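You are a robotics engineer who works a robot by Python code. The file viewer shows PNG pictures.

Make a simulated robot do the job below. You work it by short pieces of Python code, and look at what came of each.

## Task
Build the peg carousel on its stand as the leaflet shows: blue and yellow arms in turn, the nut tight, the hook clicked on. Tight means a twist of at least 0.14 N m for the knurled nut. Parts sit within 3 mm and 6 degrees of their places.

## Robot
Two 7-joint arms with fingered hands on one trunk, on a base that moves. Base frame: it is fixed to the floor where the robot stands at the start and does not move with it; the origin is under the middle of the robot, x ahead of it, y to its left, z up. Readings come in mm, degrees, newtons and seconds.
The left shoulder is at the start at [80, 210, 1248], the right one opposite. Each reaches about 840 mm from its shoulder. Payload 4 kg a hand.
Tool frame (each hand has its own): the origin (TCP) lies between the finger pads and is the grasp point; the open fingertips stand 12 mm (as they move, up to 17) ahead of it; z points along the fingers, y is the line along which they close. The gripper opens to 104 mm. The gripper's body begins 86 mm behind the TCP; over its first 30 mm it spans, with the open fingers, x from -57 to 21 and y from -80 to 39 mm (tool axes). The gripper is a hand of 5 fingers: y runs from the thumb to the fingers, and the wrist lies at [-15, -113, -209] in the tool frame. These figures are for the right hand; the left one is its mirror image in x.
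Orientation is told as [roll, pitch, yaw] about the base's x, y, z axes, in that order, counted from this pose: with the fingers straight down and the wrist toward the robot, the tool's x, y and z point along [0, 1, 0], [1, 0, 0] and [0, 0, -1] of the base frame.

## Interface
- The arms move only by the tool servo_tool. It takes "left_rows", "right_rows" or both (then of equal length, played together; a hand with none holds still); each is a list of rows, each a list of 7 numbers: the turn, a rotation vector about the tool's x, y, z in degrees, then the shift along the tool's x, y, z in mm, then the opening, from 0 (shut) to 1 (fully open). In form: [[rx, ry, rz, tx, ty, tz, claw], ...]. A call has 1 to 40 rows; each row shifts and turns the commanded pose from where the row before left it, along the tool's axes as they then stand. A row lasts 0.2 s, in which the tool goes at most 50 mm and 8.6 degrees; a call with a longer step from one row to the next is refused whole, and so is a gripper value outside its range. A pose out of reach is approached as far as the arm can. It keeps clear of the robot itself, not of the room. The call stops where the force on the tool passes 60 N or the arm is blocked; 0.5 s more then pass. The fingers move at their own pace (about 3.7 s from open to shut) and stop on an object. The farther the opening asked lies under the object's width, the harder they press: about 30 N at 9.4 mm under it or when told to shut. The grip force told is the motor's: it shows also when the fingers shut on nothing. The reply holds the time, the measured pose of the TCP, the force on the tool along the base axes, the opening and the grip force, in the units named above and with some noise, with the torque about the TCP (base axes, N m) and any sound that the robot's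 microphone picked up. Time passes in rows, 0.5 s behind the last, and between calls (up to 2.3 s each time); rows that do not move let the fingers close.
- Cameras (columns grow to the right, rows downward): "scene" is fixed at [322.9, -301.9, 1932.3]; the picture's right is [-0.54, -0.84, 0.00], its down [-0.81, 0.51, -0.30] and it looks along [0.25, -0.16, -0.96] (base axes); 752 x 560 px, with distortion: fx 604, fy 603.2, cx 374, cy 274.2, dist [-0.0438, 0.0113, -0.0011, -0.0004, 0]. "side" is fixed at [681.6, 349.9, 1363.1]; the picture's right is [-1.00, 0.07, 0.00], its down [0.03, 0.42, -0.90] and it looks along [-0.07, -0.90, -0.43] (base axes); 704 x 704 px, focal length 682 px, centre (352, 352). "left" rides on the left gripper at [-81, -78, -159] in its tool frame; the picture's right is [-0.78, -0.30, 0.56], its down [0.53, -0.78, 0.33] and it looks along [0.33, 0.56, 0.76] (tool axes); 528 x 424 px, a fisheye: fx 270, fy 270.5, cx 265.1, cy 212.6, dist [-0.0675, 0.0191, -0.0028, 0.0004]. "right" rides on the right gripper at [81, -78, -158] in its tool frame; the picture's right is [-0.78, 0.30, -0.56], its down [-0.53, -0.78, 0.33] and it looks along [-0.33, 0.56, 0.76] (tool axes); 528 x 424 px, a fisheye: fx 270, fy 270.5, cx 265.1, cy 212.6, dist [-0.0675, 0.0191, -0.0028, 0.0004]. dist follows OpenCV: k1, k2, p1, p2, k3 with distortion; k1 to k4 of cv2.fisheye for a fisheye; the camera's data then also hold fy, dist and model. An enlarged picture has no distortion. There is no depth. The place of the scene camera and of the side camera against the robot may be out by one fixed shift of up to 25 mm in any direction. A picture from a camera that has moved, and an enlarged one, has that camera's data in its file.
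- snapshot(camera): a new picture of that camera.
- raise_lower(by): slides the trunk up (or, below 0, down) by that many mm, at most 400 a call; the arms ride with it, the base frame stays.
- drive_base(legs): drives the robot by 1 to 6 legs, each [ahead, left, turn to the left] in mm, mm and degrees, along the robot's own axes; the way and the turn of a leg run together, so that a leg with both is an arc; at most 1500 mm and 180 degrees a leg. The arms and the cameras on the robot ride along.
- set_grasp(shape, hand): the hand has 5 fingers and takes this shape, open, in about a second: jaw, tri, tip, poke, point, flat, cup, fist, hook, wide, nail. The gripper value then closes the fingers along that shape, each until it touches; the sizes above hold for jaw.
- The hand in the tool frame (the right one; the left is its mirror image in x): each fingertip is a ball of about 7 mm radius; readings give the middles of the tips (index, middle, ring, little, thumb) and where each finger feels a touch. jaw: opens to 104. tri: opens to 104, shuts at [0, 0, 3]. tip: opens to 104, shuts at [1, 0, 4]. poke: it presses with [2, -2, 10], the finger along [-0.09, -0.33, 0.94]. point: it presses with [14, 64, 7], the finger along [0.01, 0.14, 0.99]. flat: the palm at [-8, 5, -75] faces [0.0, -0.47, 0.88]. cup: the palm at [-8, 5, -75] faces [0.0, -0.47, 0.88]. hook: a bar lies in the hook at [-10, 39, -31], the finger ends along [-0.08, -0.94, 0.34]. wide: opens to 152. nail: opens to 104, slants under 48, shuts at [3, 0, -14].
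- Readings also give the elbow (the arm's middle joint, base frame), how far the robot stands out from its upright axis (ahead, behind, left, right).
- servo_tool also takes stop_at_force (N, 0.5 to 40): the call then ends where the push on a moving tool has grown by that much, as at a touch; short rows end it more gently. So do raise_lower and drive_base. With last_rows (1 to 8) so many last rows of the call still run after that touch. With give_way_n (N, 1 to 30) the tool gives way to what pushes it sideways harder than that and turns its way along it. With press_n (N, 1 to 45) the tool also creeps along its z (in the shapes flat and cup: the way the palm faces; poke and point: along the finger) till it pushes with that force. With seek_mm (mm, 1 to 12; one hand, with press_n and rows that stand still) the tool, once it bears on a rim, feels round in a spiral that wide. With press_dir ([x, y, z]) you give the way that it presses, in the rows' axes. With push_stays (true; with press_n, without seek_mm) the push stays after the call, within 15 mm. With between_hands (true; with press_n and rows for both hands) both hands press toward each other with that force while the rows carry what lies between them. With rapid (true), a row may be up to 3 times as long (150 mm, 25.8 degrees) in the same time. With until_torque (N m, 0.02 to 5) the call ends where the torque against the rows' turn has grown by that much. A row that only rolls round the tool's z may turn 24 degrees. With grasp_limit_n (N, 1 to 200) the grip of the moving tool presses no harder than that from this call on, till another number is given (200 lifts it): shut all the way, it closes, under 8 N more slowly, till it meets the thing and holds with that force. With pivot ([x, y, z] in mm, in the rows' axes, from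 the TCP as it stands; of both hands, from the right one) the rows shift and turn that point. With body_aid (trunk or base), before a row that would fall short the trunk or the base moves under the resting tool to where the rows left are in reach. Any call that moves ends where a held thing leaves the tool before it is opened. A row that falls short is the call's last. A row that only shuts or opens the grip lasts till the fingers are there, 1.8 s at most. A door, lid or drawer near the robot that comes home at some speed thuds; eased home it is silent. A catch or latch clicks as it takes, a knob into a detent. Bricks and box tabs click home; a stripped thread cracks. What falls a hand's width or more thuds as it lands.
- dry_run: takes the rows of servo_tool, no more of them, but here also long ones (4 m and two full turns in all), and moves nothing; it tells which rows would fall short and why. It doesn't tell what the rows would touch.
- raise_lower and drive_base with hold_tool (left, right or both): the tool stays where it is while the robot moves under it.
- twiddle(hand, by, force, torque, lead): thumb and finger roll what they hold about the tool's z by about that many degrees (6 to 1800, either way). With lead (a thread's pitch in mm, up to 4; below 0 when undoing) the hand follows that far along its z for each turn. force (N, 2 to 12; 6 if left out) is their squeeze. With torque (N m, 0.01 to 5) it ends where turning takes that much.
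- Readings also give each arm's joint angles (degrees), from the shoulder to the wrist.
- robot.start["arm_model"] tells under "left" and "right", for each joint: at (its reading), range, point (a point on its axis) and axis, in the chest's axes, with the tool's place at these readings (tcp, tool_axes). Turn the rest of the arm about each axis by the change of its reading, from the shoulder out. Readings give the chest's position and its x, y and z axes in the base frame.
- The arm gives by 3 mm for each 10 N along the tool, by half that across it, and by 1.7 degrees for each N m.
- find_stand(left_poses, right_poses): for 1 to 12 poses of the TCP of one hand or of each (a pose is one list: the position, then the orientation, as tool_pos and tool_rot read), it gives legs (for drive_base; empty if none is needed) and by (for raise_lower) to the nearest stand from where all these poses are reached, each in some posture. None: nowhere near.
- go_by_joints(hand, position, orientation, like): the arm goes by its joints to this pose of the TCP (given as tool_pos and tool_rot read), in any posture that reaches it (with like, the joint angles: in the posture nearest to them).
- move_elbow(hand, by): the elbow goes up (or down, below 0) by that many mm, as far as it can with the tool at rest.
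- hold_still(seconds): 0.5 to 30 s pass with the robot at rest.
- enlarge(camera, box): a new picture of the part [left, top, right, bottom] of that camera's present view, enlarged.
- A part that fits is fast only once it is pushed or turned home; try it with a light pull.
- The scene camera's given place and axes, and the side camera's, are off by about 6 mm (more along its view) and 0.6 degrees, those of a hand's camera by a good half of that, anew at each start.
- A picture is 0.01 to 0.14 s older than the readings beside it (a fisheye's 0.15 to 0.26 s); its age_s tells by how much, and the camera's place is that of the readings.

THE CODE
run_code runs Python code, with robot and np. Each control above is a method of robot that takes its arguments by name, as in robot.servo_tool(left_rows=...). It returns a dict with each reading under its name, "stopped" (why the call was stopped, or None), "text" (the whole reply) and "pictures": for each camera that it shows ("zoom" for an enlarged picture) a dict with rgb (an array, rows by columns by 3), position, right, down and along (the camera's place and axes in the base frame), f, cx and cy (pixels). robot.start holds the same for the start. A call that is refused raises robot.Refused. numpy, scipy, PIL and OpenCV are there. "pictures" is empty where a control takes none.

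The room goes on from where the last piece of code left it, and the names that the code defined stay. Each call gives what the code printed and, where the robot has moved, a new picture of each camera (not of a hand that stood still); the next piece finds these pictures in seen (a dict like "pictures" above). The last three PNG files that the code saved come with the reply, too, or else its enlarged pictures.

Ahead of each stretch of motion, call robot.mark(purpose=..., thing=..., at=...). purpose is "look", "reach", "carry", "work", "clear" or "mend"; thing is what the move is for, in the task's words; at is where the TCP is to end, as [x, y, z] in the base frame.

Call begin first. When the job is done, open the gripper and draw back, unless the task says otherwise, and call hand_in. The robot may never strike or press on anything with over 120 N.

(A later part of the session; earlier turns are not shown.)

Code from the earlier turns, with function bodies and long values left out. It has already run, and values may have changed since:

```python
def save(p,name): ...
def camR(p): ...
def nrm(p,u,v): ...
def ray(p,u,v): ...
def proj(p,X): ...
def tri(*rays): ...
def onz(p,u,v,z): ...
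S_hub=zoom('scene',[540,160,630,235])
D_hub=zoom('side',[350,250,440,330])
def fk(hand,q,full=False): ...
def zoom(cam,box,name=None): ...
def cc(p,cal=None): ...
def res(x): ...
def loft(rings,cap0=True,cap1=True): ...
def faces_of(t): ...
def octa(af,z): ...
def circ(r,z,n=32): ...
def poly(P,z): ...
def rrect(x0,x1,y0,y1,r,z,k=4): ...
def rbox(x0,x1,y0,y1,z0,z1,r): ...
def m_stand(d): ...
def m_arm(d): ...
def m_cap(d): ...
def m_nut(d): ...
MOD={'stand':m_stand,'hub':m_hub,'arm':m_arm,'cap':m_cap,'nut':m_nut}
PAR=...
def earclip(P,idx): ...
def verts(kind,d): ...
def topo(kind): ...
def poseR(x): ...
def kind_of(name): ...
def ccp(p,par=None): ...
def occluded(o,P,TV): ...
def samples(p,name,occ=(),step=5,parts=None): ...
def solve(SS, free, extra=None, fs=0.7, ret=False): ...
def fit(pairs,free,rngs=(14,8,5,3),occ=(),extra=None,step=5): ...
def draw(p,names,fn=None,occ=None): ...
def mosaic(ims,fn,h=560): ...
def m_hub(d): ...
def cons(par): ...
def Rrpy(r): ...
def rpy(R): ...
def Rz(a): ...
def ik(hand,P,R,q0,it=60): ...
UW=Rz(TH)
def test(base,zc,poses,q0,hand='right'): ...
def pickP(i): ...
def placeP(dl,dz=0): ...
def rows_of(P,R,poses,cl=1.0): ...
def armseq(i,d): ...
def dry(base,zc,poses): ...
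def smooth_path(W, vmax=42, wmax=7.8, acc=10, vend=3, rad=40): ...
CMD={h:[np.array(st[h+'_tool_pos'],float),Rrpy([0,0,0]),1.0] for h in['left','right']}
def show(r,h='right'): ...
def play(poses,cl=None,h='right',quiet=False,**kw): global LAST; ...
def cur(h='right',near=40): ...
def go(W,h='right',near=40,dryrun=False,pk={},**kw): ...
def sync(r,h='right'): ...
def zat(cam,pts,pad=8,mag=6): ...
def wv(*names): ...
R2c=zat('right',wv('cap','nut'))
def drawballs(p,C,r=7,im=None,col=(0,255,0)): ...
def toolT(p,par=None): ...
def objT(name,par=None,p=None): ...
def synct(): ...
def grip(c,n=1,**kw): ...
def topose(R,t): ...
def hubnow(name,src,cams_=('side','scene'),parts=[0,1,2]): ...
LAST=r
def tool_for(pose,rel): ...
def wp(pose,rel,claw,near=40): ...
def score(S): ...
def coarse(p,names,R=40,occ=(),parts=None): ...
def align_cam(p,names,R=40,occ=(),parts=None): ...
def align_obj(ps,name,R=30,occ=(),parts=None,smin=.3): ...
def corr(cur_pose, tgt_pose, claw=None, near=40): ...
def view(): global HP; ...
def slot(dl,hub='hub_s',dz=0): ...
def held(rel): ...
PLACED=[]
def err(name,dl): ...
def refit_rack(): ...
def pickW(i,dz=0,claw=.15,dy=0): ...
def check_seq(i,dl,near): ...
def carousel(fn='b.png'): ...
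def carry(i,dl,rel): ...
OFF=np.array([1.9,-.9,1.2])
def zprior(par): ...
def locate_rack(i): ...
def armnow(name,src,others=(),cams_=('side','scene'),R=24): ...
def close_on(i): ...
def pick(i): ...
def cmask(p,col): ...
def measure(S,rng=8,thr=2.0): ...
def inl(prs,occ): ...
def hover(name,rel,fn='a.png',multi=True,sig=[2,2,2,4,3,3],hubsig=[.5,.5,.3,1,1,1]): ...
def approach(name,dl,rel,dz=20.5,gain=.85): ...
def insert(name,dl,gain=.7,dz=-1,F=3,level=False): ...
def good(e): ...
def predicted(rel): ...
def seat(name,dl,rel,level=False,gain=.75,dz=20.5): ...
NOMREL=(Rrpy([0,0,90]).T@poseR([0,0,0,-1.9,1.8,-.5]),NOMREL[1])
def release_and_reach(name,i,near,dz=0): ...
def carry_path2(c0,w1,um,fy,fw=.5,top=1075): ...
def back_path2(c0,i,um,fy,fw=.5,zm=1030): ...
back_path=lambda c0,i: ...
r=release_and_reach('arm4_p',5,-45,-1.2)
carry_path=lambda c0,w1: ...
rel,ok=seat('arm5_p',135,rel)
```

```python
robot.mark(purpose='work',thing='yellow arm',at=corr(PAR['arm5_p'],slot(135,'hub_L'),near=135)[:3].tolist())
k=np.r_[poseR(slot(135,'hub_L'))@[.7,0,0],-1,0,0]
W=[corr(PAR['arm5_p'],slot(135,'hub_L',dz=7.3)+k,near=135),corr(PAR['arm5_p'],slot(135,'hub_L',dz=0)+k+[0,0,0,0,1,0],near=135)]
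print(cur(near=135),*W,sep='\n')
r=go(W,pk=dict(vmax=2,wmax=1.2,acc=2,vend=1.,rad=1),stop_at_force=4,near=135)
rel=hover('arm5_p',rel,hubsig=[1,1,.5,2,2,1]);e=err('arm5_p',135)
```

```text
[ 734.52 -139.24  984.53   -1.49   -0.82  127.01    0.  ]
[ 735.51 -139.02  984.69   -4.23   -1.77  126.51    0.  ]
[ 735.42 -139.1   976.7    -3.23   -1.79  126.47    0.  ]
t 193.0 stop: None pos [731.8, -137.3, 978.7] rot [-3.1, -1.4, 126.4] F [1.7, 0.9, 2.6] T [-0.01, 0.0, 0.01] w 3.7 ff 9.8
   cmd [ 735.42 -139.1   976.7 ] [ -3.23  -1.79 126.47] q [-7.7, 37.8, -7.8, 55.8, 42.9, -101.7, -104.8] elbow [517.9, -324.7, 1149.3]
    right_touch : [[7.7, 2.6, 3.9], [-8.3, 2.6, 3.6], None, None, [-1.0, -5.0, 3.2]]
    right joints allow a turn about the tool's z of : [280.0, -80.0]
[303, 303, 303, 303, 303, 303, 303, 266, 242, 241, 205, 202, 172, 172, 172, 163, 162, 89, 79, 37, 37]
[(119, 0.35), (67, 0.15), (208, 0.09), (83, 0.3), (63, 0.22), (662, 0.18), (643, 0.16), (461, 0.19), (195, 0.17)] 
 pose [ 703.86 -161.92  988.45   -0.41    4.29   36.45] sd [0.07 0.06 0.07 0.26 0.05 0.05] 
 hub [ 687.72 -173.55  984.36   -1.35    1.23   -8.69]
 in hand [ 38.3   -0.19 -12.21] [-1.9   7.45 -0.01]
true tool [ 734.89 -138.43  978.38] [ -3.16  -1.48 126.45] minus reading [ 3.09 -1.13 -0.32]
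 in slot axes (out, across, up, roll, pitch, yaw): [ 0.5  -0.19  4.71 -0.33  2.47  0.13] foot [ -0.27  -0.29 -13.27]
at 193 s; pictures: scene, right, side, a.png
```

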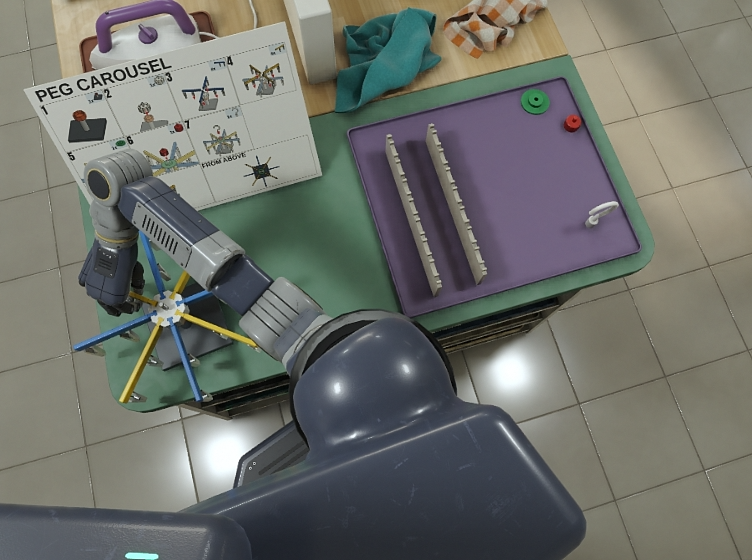

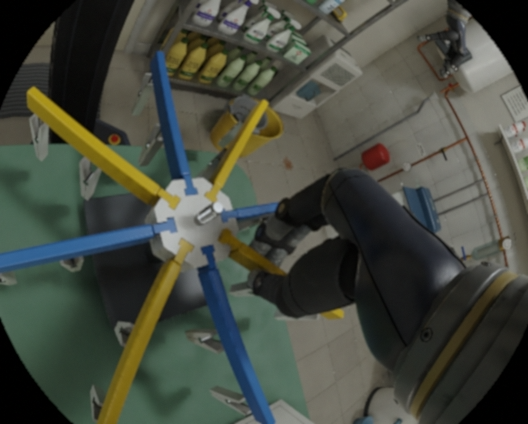

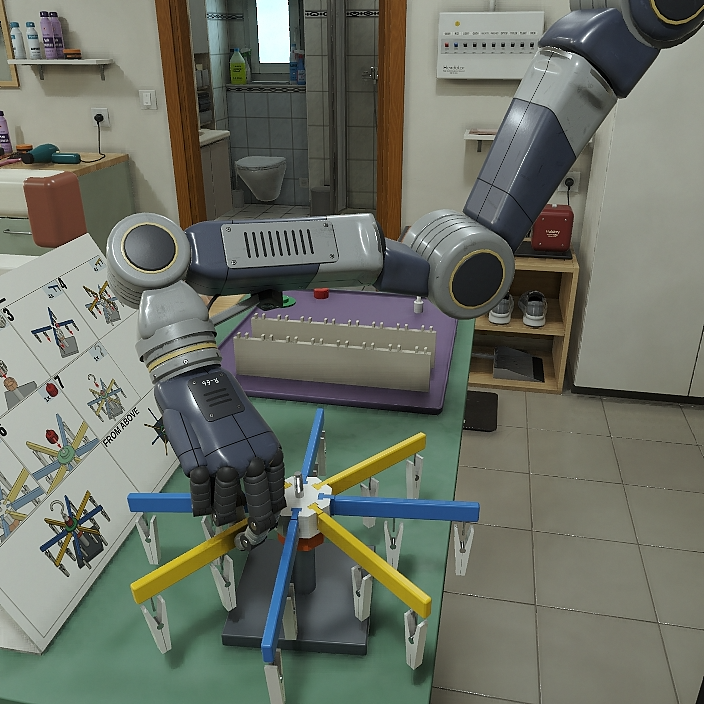

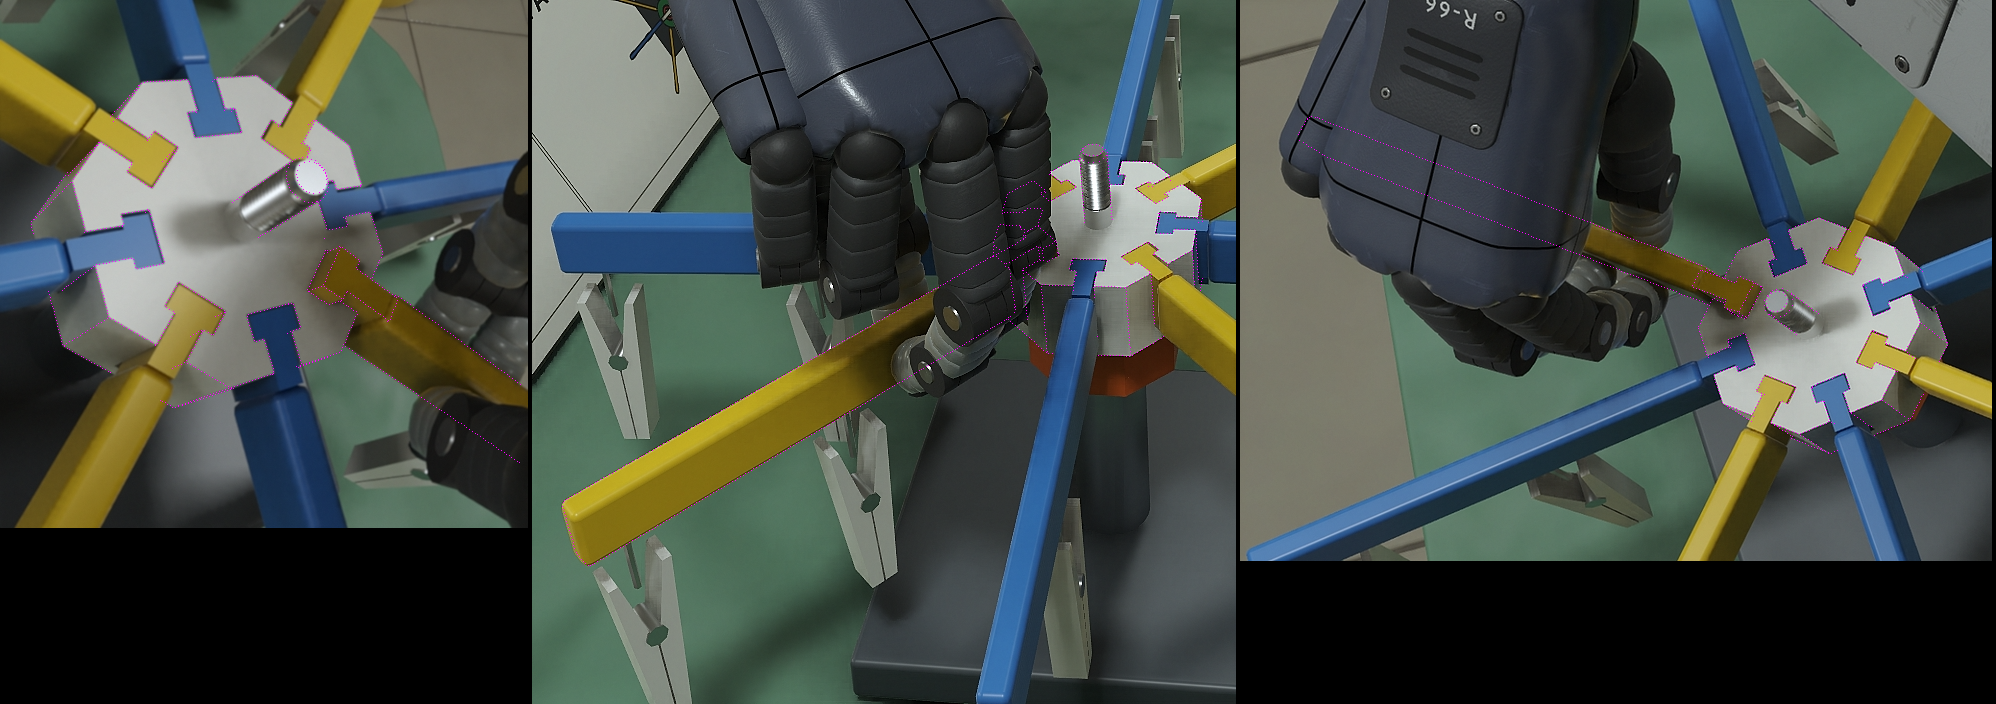

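```python
c0=cur(near=135)
W=[c0+[0,0,2.5,-8,0,0,0],c0+[0,0,-1.2,-8,0,0,0]]
r=go(W,pk=dict(vmax=1.2,wmax=2.2,acc=2,vend=.8,rad=.5),stop_at_force=5,near=135);print(r['right_fingertips'])
PAR['hub_s']=PAR['hub_L'].copy()
R_,t_=Rrpy(LAST['right_tool_rot']),np.array(LAST['right_tool_pos'])+OFF;g=slot(135,'hub_L',dz=1)+[0,0,0,0,1,0];relg=(R_.T@poseR(g),R_.T@(g[:3]-t_))
rel=hover('arm5_p',relg,hubsig=[1,1,.5,2,2,1]);e=err('arm5_p',135)
```

```text
t 194.8 stop: None pos [731.0, -137.8, 975.7] rot [-10.8, -1.7, 126.7] F [-0.3, -1.3, 1.5] T [-0.04, 0.06, -0.01] w 3.8 ff 10.5
   cmd [ 734.89 -138.43  977.18] [-11.16  -1.48 126.45] q [-6.4, 32.5, -7.1, 63.0, 43.9, -98.6, -109.0] elbow [497.6, -334.5, 1134.7]
    right_touch : [[7.9, 2.7, 2.4], [-9.2, 2.7, 4.2], None, None, [-1.1, -4.7, 3.5]]
    right joints allow a turn about the tool's z of : [280.0, -90.0]
[[8.7, 8.0, 3.0], [-8.9, 8.2, 3.7], [-24.8, -4.1, -64.8], [-36.8, -5.6, -70.1], [-1.0, -10.7, 2.3]]
[262, 262, 255, 255, 255, 254, 254, 254, 246, 194, 192, 192, 182, 180, 174, 172, 172, 167, 164, 57, 37]
[(110, 0.36), (44, 1.1), (205, 0.14), (90, 0.27), (65, 0.36), (690, 0.15), (593, 0.17), (477, 0.16), (188, 0.28)] 
 pose [ 702.47 -162.14  983.59    0.46   -0.24   36.15] sd [0.07 0.06 0.07 0.29 0.06 0.04] 
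 hub [ 687.07 -173.93  983.91    0.02    0.04   -8.71]
 in hand [ 37.39  -0.01 -13.79] [-1.27 10.49 -0.42]
true tool [ 733.88 -138.5   977.01] [-10.75  -1.65 126.69] minus reading [ 2.88 -0.7   1.31]
 in slot axes (out, across, up, roll, pitch, yaw): [ 0.15  0.38 -0.32  0.42 -0.25 -0.14] foot [  0.23   0.51 -18.31]
at 195 s; pictures: scene, right, side, a.png
```

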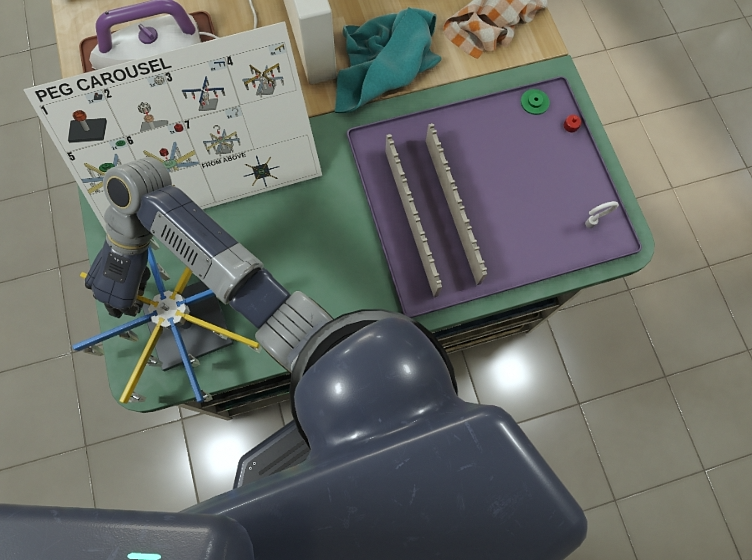

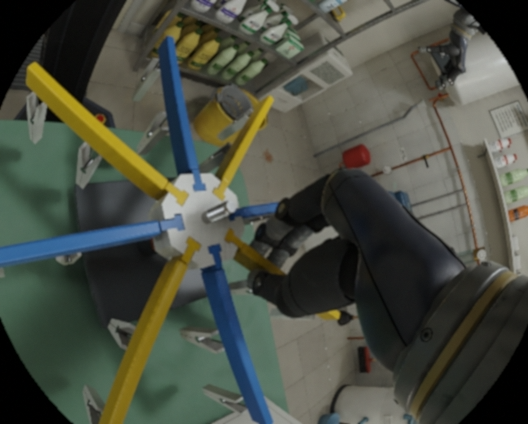

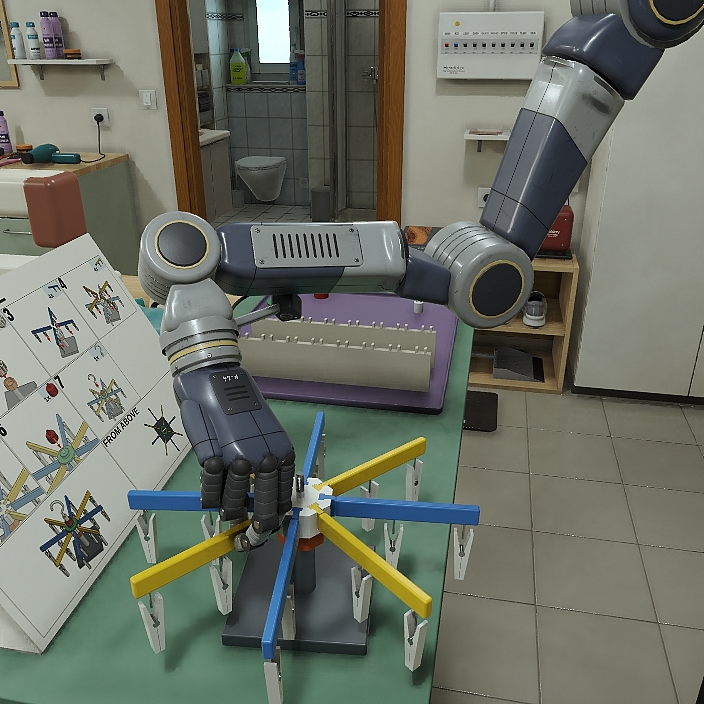

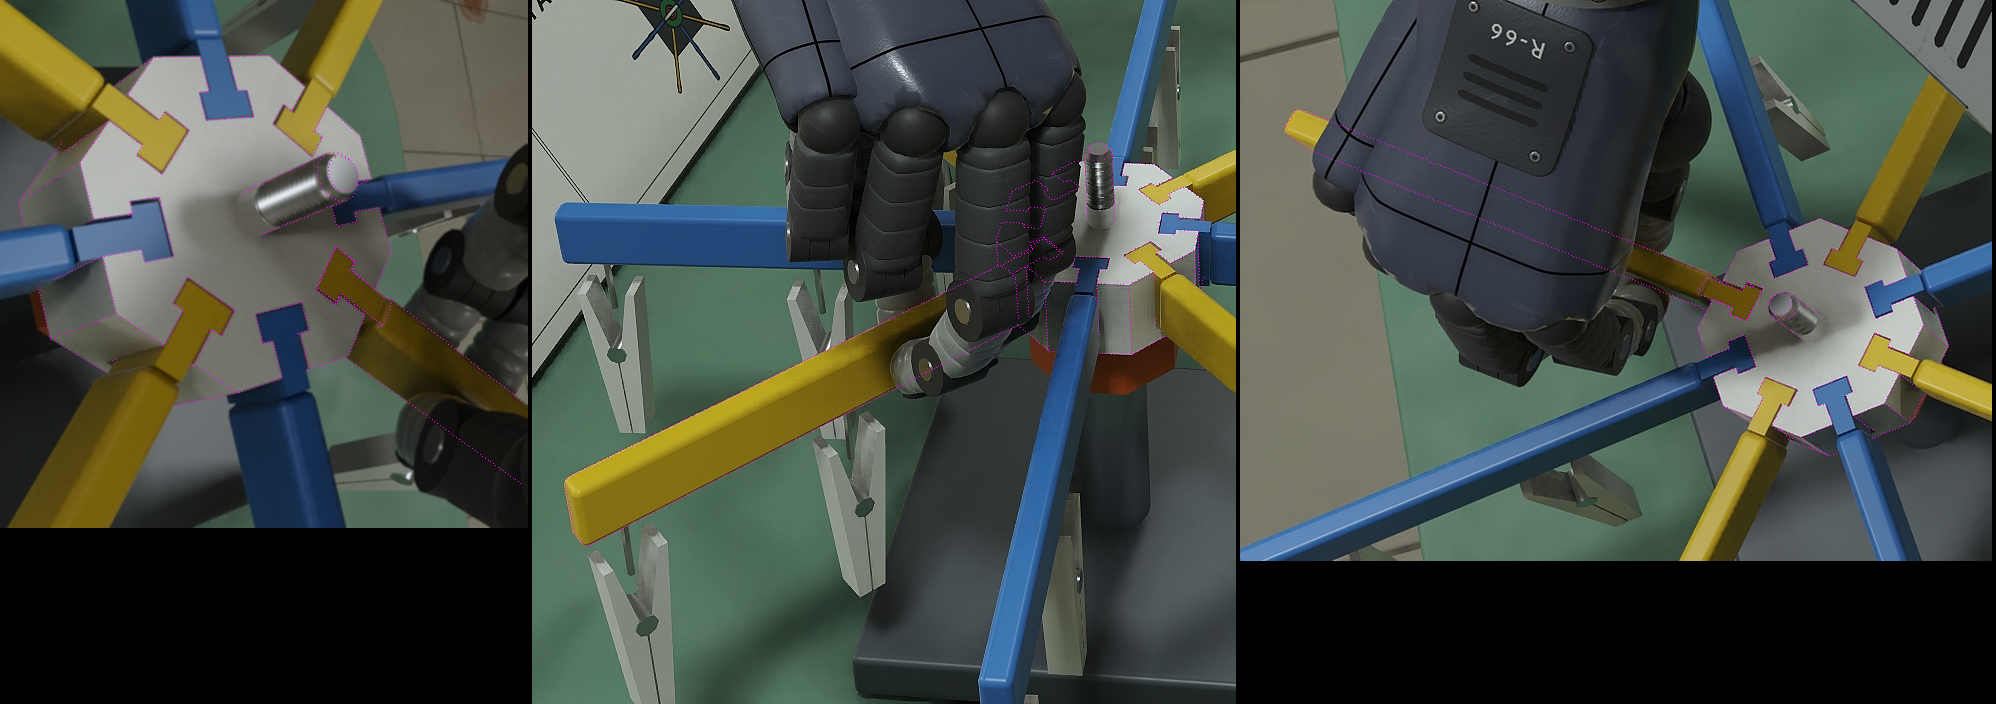

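```python
def m_hook(d):
    sr,sh,wr,R,zc,zs=d
    P=[(0,sh-1),(0,zs)]+[(R*np.cos(a),zc+R*np.sin(a)) for a in np.radians(np.linspace(210,0,15))]
    P=np.array(P);T=np.diff(P,axis=0);T/=np.linalg.norm(T,axis=1)[:,None];T=np.r_[T[:1],T[:-1]+T[1:],T[-1:]];T/=np.linalg.norm(T,axis=1)[:,None]
    a=2*np.pi*np.arange(16)/16
    rings=[np.c_[p[0]+wr*np.cos(a)*t[1],wr*np.sin(a),p[1]-wr*np.cos(a)*t[0]] for p,t in zip(P,T)]
    return [loft([circ(sr,0),circ(sr,sh-1),circ(sr-2,sh)],True,True),loft(rings,False,True)]
MOD['hook']=m_hook;PAR['d_hook']=np.array([9,20.5,3.9,24,70,41.])
PAR['hook']=np.r_[tri(ray(ccp(S_hub),410,477),ray(ccp(D_hub),535,520))[0],0,0,73.7]
a=zat('scene',wv('hook'));b=zat('side',wv('hook'))
print(fit([(a,'hook'),(b,'hook'),(D_hub,'hook')],{'hook':(None,[2,2,1,0,0,3]),'d_hook':(None,[1]*6)},rngs=(10,6,4,3))[1],PAR['hook'],PAR['d_hook'])
c=zat('scene',wv('cap','nut'));d=zat('side',wv('cap','nut'));print(PAR['cap'],PAR['nut'])
print(fit([(c,'cap'),(d,'cap'),(c,'nut'),(d,'nut'),(R2c,'cap'),(R2c,'nut')],{'cap':(None,[3,3,.2,0,0,0]),'nut':(None,[3,3,.2,0,0,0]),'d_cap':(None,[1]*5),'d_nut':(None,[1]*4)},rngs=(6,4,3))[1]);print(PAR['cap'],PAR['d_cap'],PAR['nut'],PAR['d_nut'])
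mosaic([draw(a,['hook']),draw(D_hub,['hook']),draw(c,['cap','nut'])],'a.png')
e_=zoom('side',[282,462,318,498]);print(proj(ccp(e_),PAR['hub_s'][:3]+np.array([[0,3.9,z] for z in (0,5,10,15,20,24)])))
f_=zoom('scene',[150,130,200,175]);mosaic([e_['rgb'],f_['rgb']],'b.png')
```

```text
[('scene', 'hook', 190, 0.66), ('side', 'hook', 52, 0.25), ('side', 'hook', 204, 0.41)] [ 455.07 -910.45  864.6     0.      0.     73.82] [ 9.05 20.97  3.96 24.09 69.03 40.61]
[ 725.36 -981.81  864.86    0.      0.      0.  ] [  643.04 -1011.52   864.85     0.       0.       0.  ]
[('scene', 'cap', 223, 0.45), ('side', 'cap', 12, 1.04), ('scene', 'nut', 127, 0.6), ('side', 'nut', 33, 1.55), ('right', 'cap', 273, 0.23), ('right', 'nut', 164, 0.38)]
[ 725.   -981.41  864.89    0.      0.      0.  ] [28.95  4.41 14.97 12.39  4.34] [  642.69 -1010.73   864.83     0.       0.       0.  ] [15.02 19.37  3.93 12.27]
[[358.22 647.93]
 [354.91 574.54]
 [351.59 500.65]
 [348.24 426.24]
 [344.87 351.32]
 [342.16 290.99]]
at 195 s; pictures: b.png
```

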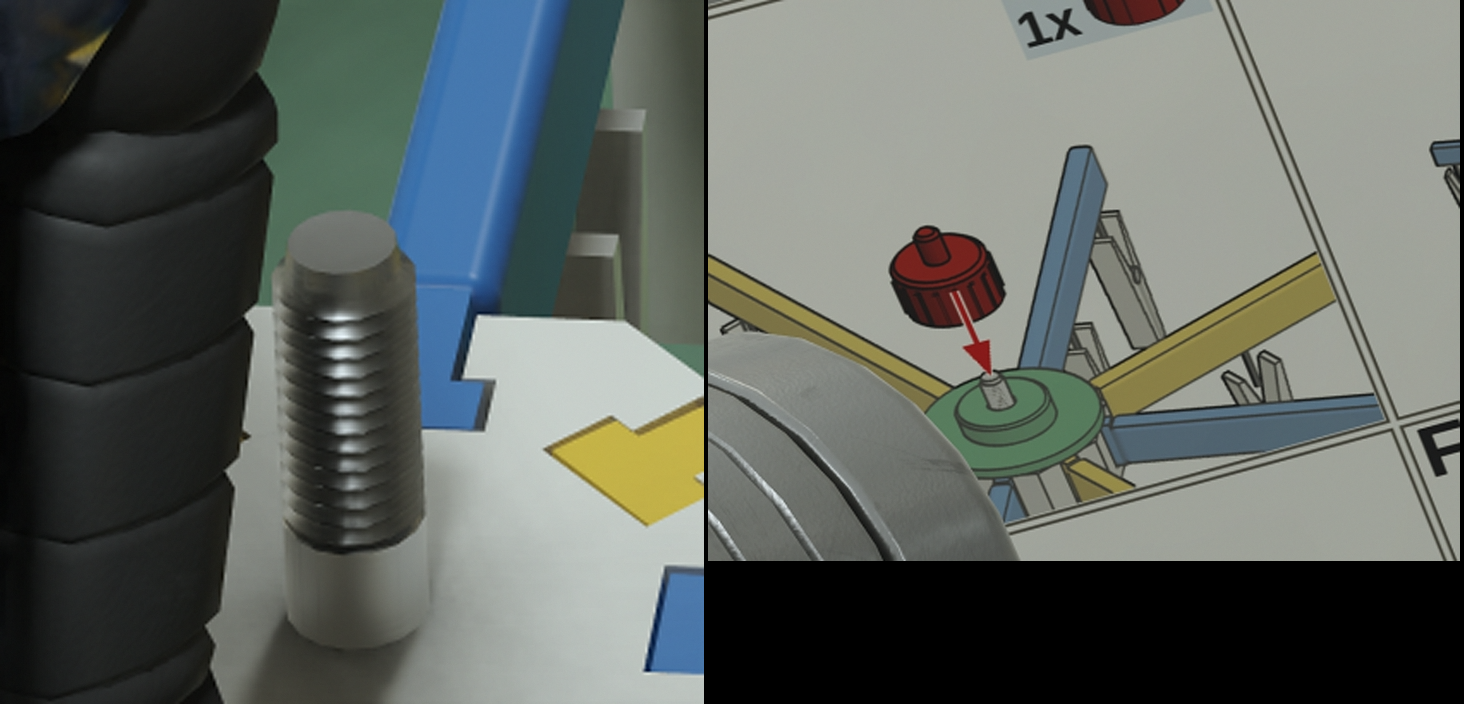

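```python
PAR['d_cap']=np.array([29.05,4,15.03,12,4.4]);PAR['d_nut']=np.array([15.05,18.2,3.9,12.3])
PLACED.append('arm5_p');robot.mark(purpose='clear',thing='yellow arm',at=[760,-330,1060])
grip(.15,quiet=True);c0=cur(near=135)
W=[np.r_[c0[:2],1012,c0[3:]],np.r_[c0[:2],1050,-6,0,c0[5],.17],np.r_[760,-330,1060,0,0,55,.38]];pk=dict(rad=[0,3,30,0],wmax=8.2)
assert go(W,dryrun=True,near=135,pk=pk)
r=go(W,near=135,pk=pk)
x,y,h=r['robot x, y, heading'];d=Rz(-h)@UW@[0,-270,0];print(d)
robot.mark(purpose='reach',thing='cap',at=(PAR['cap'][:3]+[0,0,15]).tolist())
r=robot.drive_base(legs=[[float(d[0]),float(d[1]),0]]);LAST=r;sync(r);CMD['right'][0]+=OFF;show(r);print(r['robot x, y, heading'],r['chest position'])
carousel()
```

```text
15 rows: every row is in reach
t 199.9 stop: None pos [756.8, -330.7, 1057.5] rot [-0.3, -0.5, 54.8] F [-0.4, 0.7, 0.2] T [-0.04, -0.03, -0.02] w 38.8 ff 0.1
   cmd [ 760. -330. 1060.] [ 0.  0. 55.] q [9.0, 22.8, 9.4, 94.6, 31.6, -100.3, -59.1] elbow [450.6, -361.1, 1112.9]
    right joints allow a turn about the tool's z of : [250.0, -150.0]
[ -92.79 -253.56    0.  ]
t 202.5 stop: None pos [678.1, -594.5, 1057.9] rot [-0.1, -0.3, 55.0] F [1.1, -0.1, 0.4] T [-0.04, 0.02, 0.0] w 38.8 ff 0.0
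   cmd [ 680.  -595.4 1059.1] [-0.1 -0.3 55. ] q [9.0, 22.9, 9.4, 94.3, 31.6, -100.4, -59.0] elbow [372.5, -625.0, 1113.7]
[182.1, -416.5, 3.6] [183.2, -415.7, 1396.7]
hub [ 687.04 -173.92  983.93    0.07   -0.04   -8.95]
arm7_p in slot axes (out, across, up, roll, pitch, yaw): [-0.13  0.37 -0.05  0.06  1.8   0.04] foot [ -0.69   0.39 -18.05]
arm6_p in slot axes (out, across, up, roll, pitch, yaw): [-0.16 -0.25 -0.14  0.27  2.11 -0.18] foot [ -0.82  -0.17 -18.12]
arm3_p in slot axes (out, across, up, roll, pitch, yaw): [-0.07 -0.03 -0.25 -0.25  1.62  0.  ] foot [ -0.58  -0.11 -18.25]
arm0_p in slot axes (out, across, up, roll, pitch, yaw): [-0.12 -0.24 -0.17  0.08  1.72 -0.  ] foot [ -0.66  -0.21 -18.16]
arm1_p in slot axes (out, across, up, roll, pitch, yaw): [-0.22 -0.39 -0.15 -0.13  1.61  0.03] foot [ -0.72  -0.43 -18.14]
arm2_p in slot axes (out, across, up, roll, pitch, yaw): [-0.04 -0.04 -0.19  0.2   1.62 -0.  ] foot [ -0.54   0.02 -18.19]
arm4_p in slot axes (out, across, up, roll, pitch, yaw): [-0.09 -0.12 -0.14  0.53  1.55  0.06] foot [ -0.58   0.05 -18.13]
arm5_p in slot axes (out, across, up, roll, pitch, yaw): [ 0.28  0.3  -0.18  0.51  1.6  -0.03] foot [ -0.22   0.46 -18.17]
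at 202 s; pictures: scene, right, left, side, b.png
```

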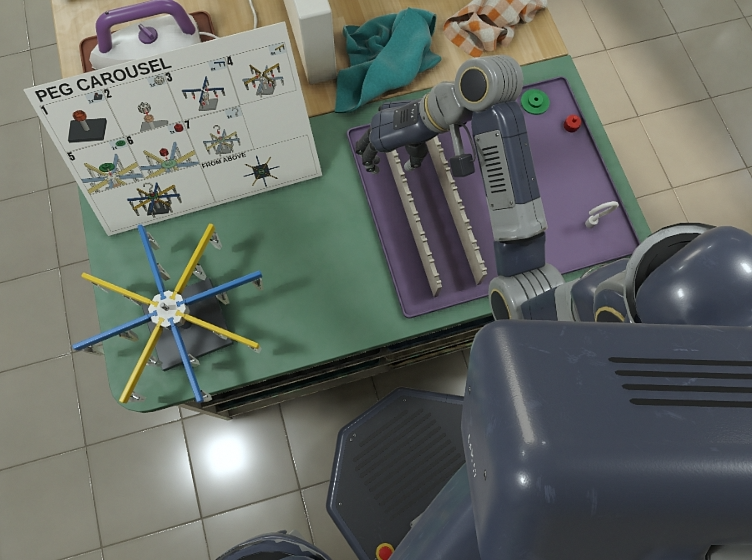

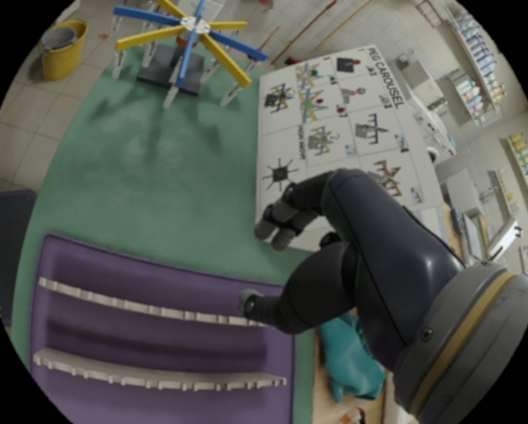

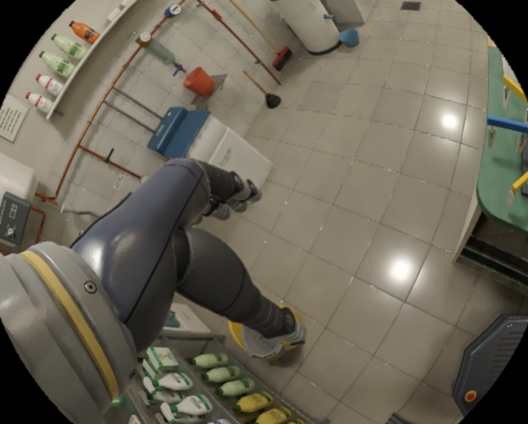

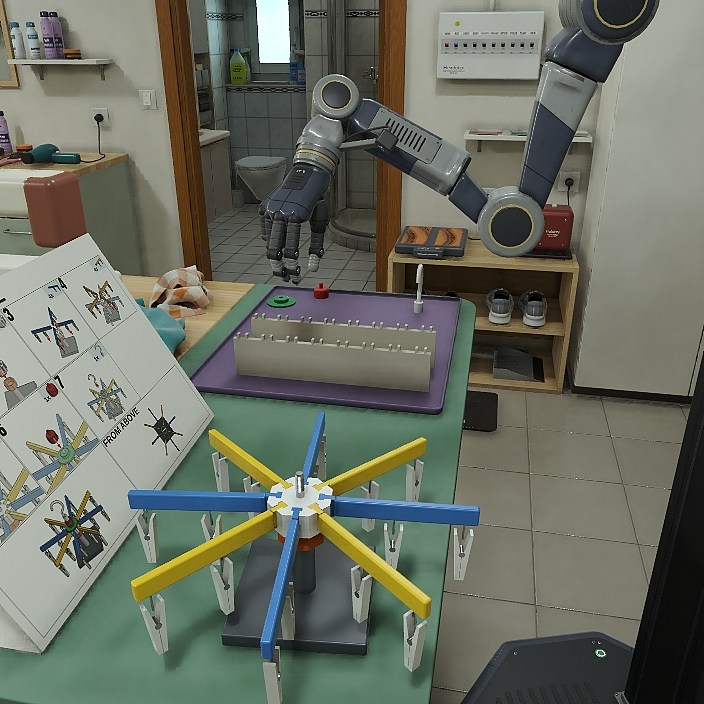

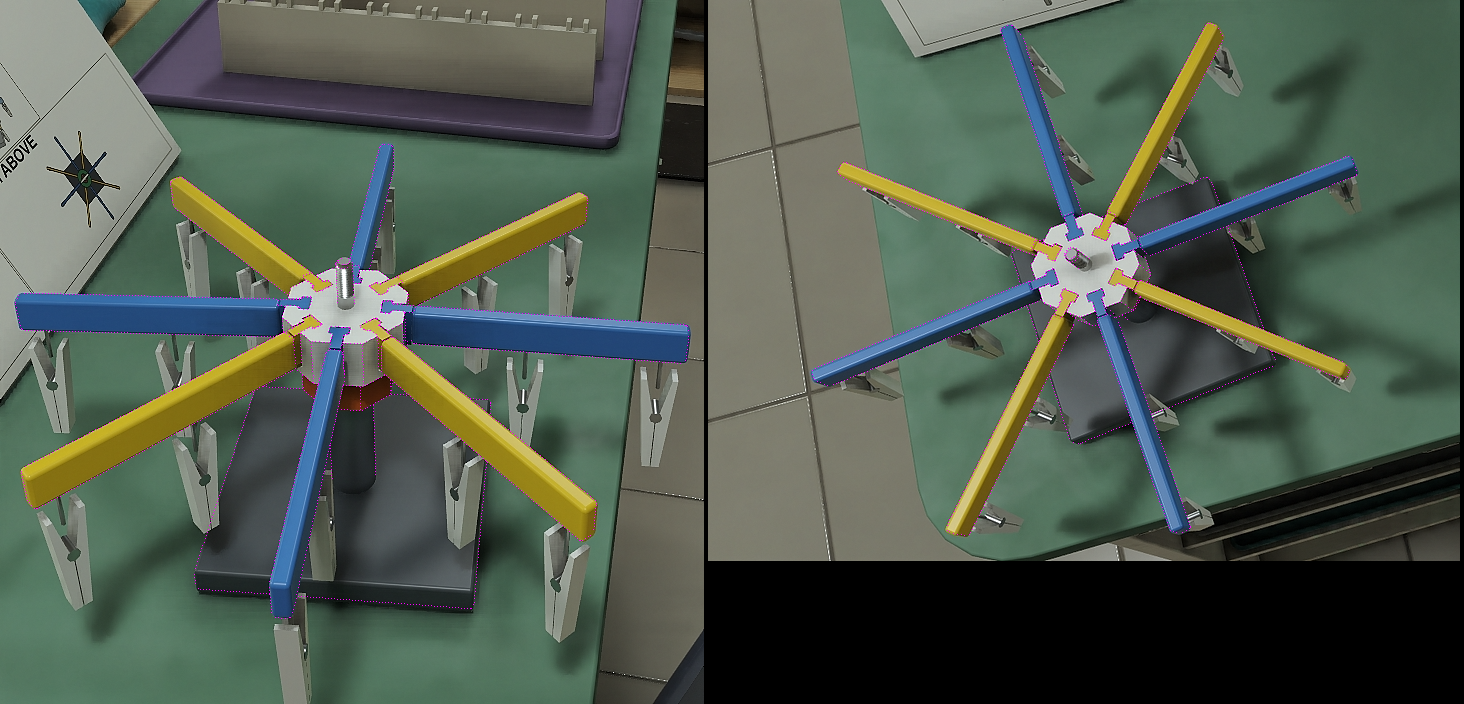

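```python
c=zat('scene',wv('cap','nut'));d=zat('side',wv('cap','nut'))
print(fit([(c,'cap'),(d,'cap'),(c,'nut'),(d,'nut')],{'cap':(None,[3,3,.3,0,0,0]),'nut':(None,[3,3,.3,0,0,0]),'d_nut':(None,[.3]*4)},rngs=(6,4,3))[1]);print(PAR['cap'],PAR['d_cap'],PAR['nut'],PAR['d_nut'])
a=zat('scene',wv('hook'));b=zat('side',wv('hook'))
print(fit([(a,'hook'),(b,'hook')],{'hook':(None,[2,2,1,0,0,3]),'d_hook':(None,[1]*6)},rngs=(6,4,3))[1],PAR['hook'],PAR['d_hook'])
mosaic([draw(a,['hook']),draw(b,['hook']),draw(d,['cap','nut'])],'b.png')
YC=-30
def capW(dz,claw=.35): return np.r_[PAR['cap'][:3]+[0,0,4+10.5+dz]-Rrpy([0,0,YC])@[0,1,0],0,0,YC,claw]
W=[capW(75)+[0,10,0,0,0,3,0],capW(16)]
HB=PAR['hub_s'][:3]
go(W+[capW(0),capW(100),np.r_[690,-560,1040,0,0,10,.3],np.r_[HB+[0,0,70],0,0,45,.3],np.r_[HB+[0,0,14],0,0,45,.3]],dryrun=True,pk=dict(vmax=60,wmax=12,acc=40,vend=12))
if go(W,dryrun=True,pk=dict(rad=50)):
    r=go(W,pk=dict(rad=50));print(r['right_fingertips'])
    def locate(names):
        view();ps=[zat('right',wv(n)) for n in names];al=align_cam(ps[0],names[:1],30)
        o=fit(list(zip(ps,names)),{HP['jit']:HP['jp']},rngs=(8,5,3),step=4);print(al,o[1],o[0]);synct()
        R_,t_=toolT(HP);tips=np.array(LAST['right_fingertips'])@R_.T+t_;c=zat('side',np.r_[tips[[0,4]],wv(names[0])],10)
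        mosaic([drawballs(ps[0],tips,im=draw(ps[0],names[:1])),drawballs(c,tips,im=draw(c,names[:1]))],'a.png')
    locate(['cap','nut']);print(capW(16))
```

```text
[('scene', 'cap', 223, 0.14), ('side', 'cap', 155, 0.08), ('scene', 'nut', 128, 0.58), ('side', 'nut', 111, 0.86)]
[ 725.13 -981.48  864.78    0.      0.      0.  ] [29.05  4.   15.03 12.    4.4 ] [  642.86 -1011.31   864.88     0.       0.       0.  ] [15.03 18.32  3.9  12.34]
[('scene', 'hook', 189, 0.35), ('side', 'hook', 155, 0.19)] [ 454.89 -910.28  864.64    0.      0.     73.84] [ 9.03 21.03  4.01 23.84 68.16 39.94]
25 rows: every row is in reach
17 rows: every row is in reach
t 206.3 stop: None pos [722.6, -979.5, 893.7] rot [0.3, 0.2, -30.0] F [-0.4, -0.3, 0.5] T [-0.01, 0.03, -0.01] w 37.7 ff 0.1
   cmd [ 724.27 -980.98  895.28] [  0.   0. -30.] q [36.3, 39.3, 26.8, 40.0, 0.8, -42.9, -29.2] elbow [429.7, -708.4, 1152.9]
    right joints allow a turn about the tool's z of : [70.0, -40.0]
[[9.1, 26.0, 4.6], [-9.5, 25.5, 4.1], [-25.5, -7.3, -55.1], [-37.3, -9.6, -61.5], [-0.1, -26.4, 2.2]]
(array([  0., -12.]), 0.52) [('right', 'cap', 605, 0.26), ('right', 'nut', 334, 0.43)] {'j68': array([0.28, 0.21, 0.12, 0.06, 0.07, 0.03])}
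true tool [ 723.17 -981.29  892.84] [  0.35   0.1  -29.95] minus reading [ 0.57 -1.79 -0.86]
[ 724.27 -980.98  895.28    0.      0.    -30.      0.35]
at 206 s; pictures: scene, right, side, a.png
```

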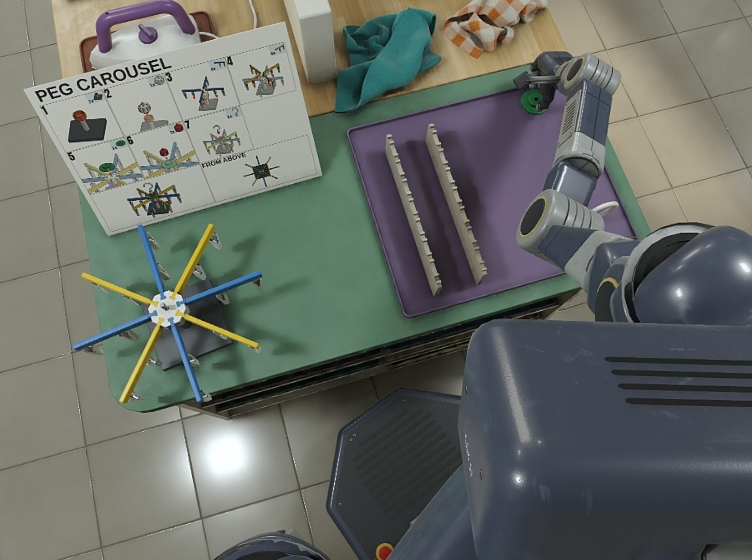

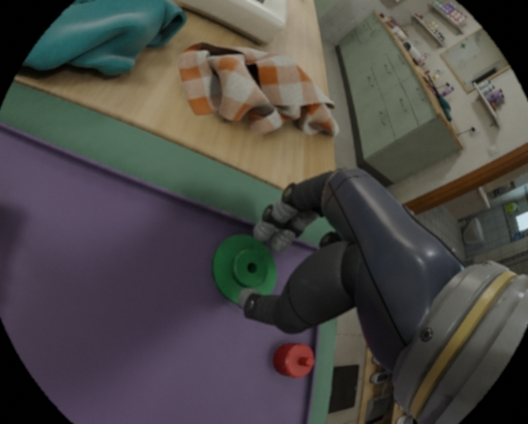

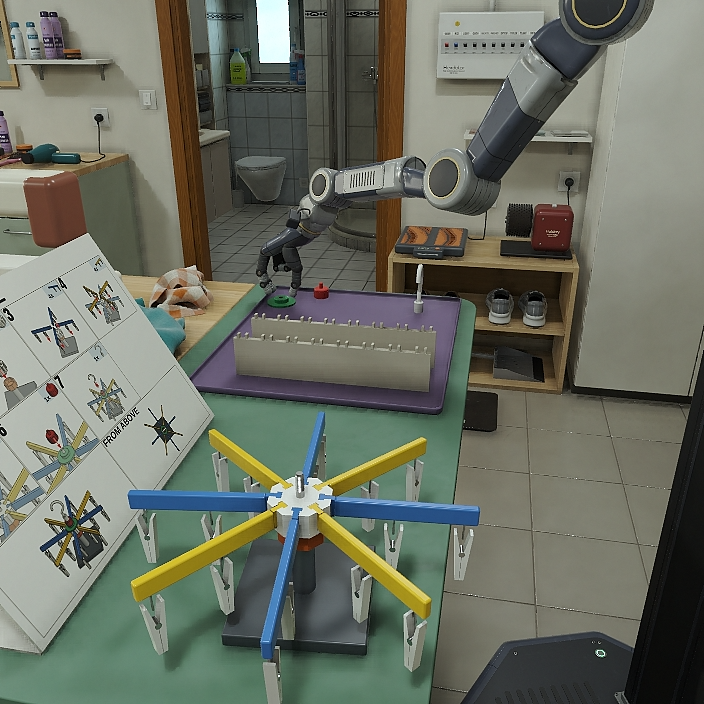

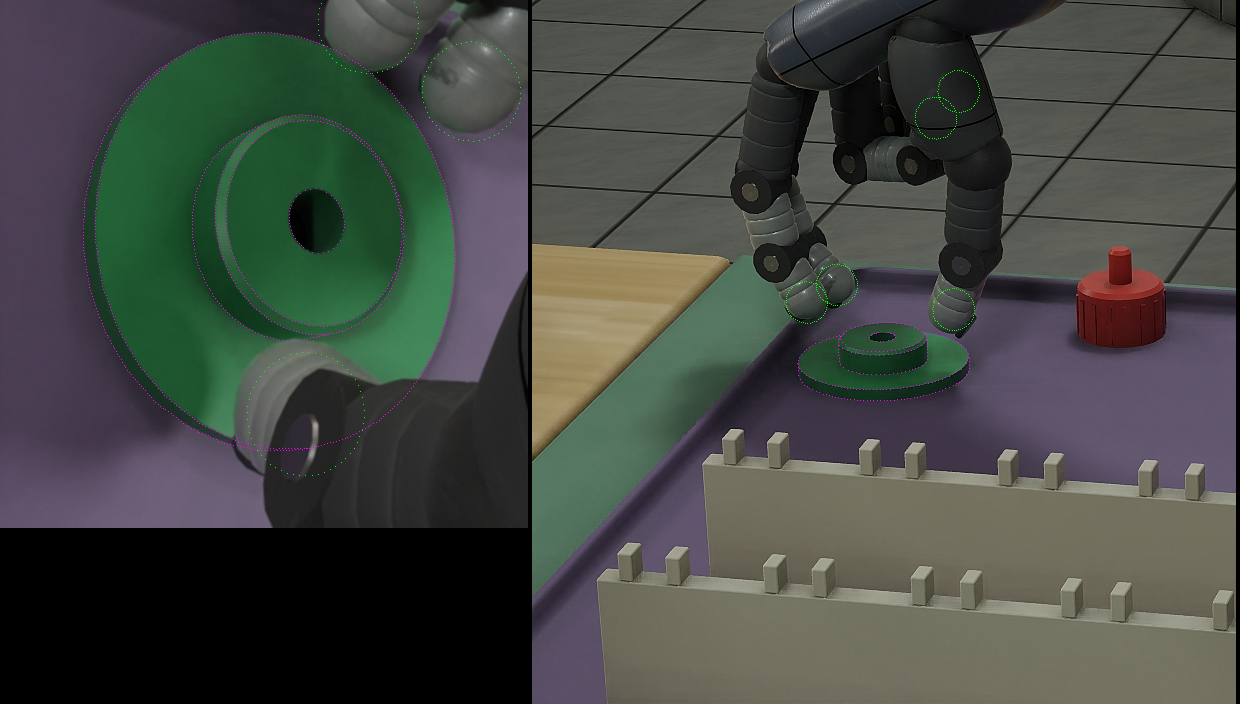

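```python
r=go([capW(9,.315),capW(-2,.315)],pk=dict(vmax=3,acc=2,vend=1.2,rad=2),stop_at_force=2.5);print(r['right_fingertips'])
locate(['cap','nut'])
r=grip(0,4,grasp_limit_n=8,press_n=2.5);print(r['right_fingertips'])
def objnow(name,src,cams_=('side','scene'),sig=[2,2,2,5,5,0],refs=(),fn='a.png',R=20,jsig=None):
    PAR[name]=np.array(src,float);view();ps=[zat(c,wv(name)) for c in cams_+('right',)];pr=[(zat('right',wv(n)),n) for n in refs]
    al=align_obj(ps[:-1],name,R,smin=.3);al.append(align_cam(ps[-1],[name],30))
    o=fit([(p,name) for p in ps]+pr,{name:(None,sig),HP['jit']:HP['jp']},rngs=(12,8,5,3,3),step=4);R_,t_=toolT(HP)
    rel=(R_.T@poseR(PAR[name]),R_.T@(PAR[name][:3]-t_));print(al,o[1],'\n pose',PAR[name],'sd',o[0][name],'\n in hand',rel[1],'axis',np.degrees(rel[0][:2,2]));synct()
    mosaic([draw(p,[name]) for p in ps],fn);return rel
rel=objnow('cap_g',PAR['cap'],refs=['nut'])
```

```text
t 208.1 stop: stopped in row 6 (right hand): the force on the tool changed by as much as was asked; the commanded pose now lies on the row's line, as far along as the tool got pos [723.3, -980.5, 881.5] rot [-0.3, -0.2, -30.0] F [-0.7, -0.8, -0.3] T [-0.01, -0.01, -0.02] w 32.1 ff 0.1
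   cmd [ 723.3 -980.5  881.5] [ -0.3  -0.2 -30. ] q [36.7, 39.6, 26.6, 36.7, 0.8, -39.5, -29.7] elbow [429.0, -708.7, 1153.0]
    right joints allow a turn about the tool's z of : [70.0, -30.0]
    stopped in row 6 (right hand) : the force on the tool changed by as much as was asked; the commanded pose now lies on the row's line, as far along as the tool got
[[8.2, 23.9, 3.6], [-8.4, 24.8, 4.0], [-25.5, -7.3, -55.1], [-35.6, -7.2, -61.7], [-0.4, -25.3, 3.5]]
(array([ 8., -6.]), 0.47) [('right', 'cap', 575, 0.27), ('right', 'nut', 315, 0.34)] {'j69': array([0.26, 0.21, 0.13, 0.06, 0.07, 0.02])}
true tool [ 724.83 -981.33  880.57] [ -0.29  -0.2  -30.02] minus reading [ 1.53 -0.83 -0.93]
t 209.8 stop: None pos [722.8, -980.5, 881.5] rot [-0.3, -0.3, -30.0] F [-0.2, -1.0, 2.3] T [0.03, 0.02, -0.01] w 22.3 ff 7.4
   cmd [ 722.8 -980.5  881.5] [ -0.3  -0.3 -30. ] q [36.7, 39.6, 26.6, 36.7, 0.8, -39.3, -29.7] elbow [429.0, -708.7, 1153.0]
    right_mean force : [-0.52, -0.09, 2.39]
    right_touch : [[6.2, 13.0, 6.0], [-8.4, 13.8, 6.2], None, None, [0.2, -13.5, 5.1]]
    right joints allow a turn about the tool's z of : [70.0, -30.0]
[[8.4, 18.3, 4.2], [-8.4, 18.6, 4.3], [-25.5, -7.1, -62.6], [-35.9, -7.3, -69.2], [1.0, -17.8, 2.7]]
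[('side', [-2.0, 0.0], 0.47), ('scene', [2.0, -2.0], 0.42), (array([ 6., -4.]), 0.39)] [('side', 'cap_g', 142, 0.08), ('scene', 'cap_g', 174, 0.14), ('right', 'cap_g', 447, 0.26), ('right', 'nut', 317, 0.35)] 
 pose [ 725.65 -982.41  864.74    0.08   -0.05    0.  ] sd [0.07 0.1  0.07 0.12 0.18 0.  ] 
 in hand [-0.11  1.41 15.84] axis [-0.42  0.37]
true tool [ 724.44 -981.49  880.56] [ -0.32  -0.37 -30.06] minus reading [ 1.64 -0.99 -0.94]
at 210 s; pictures: scene, right, side, a.png
```

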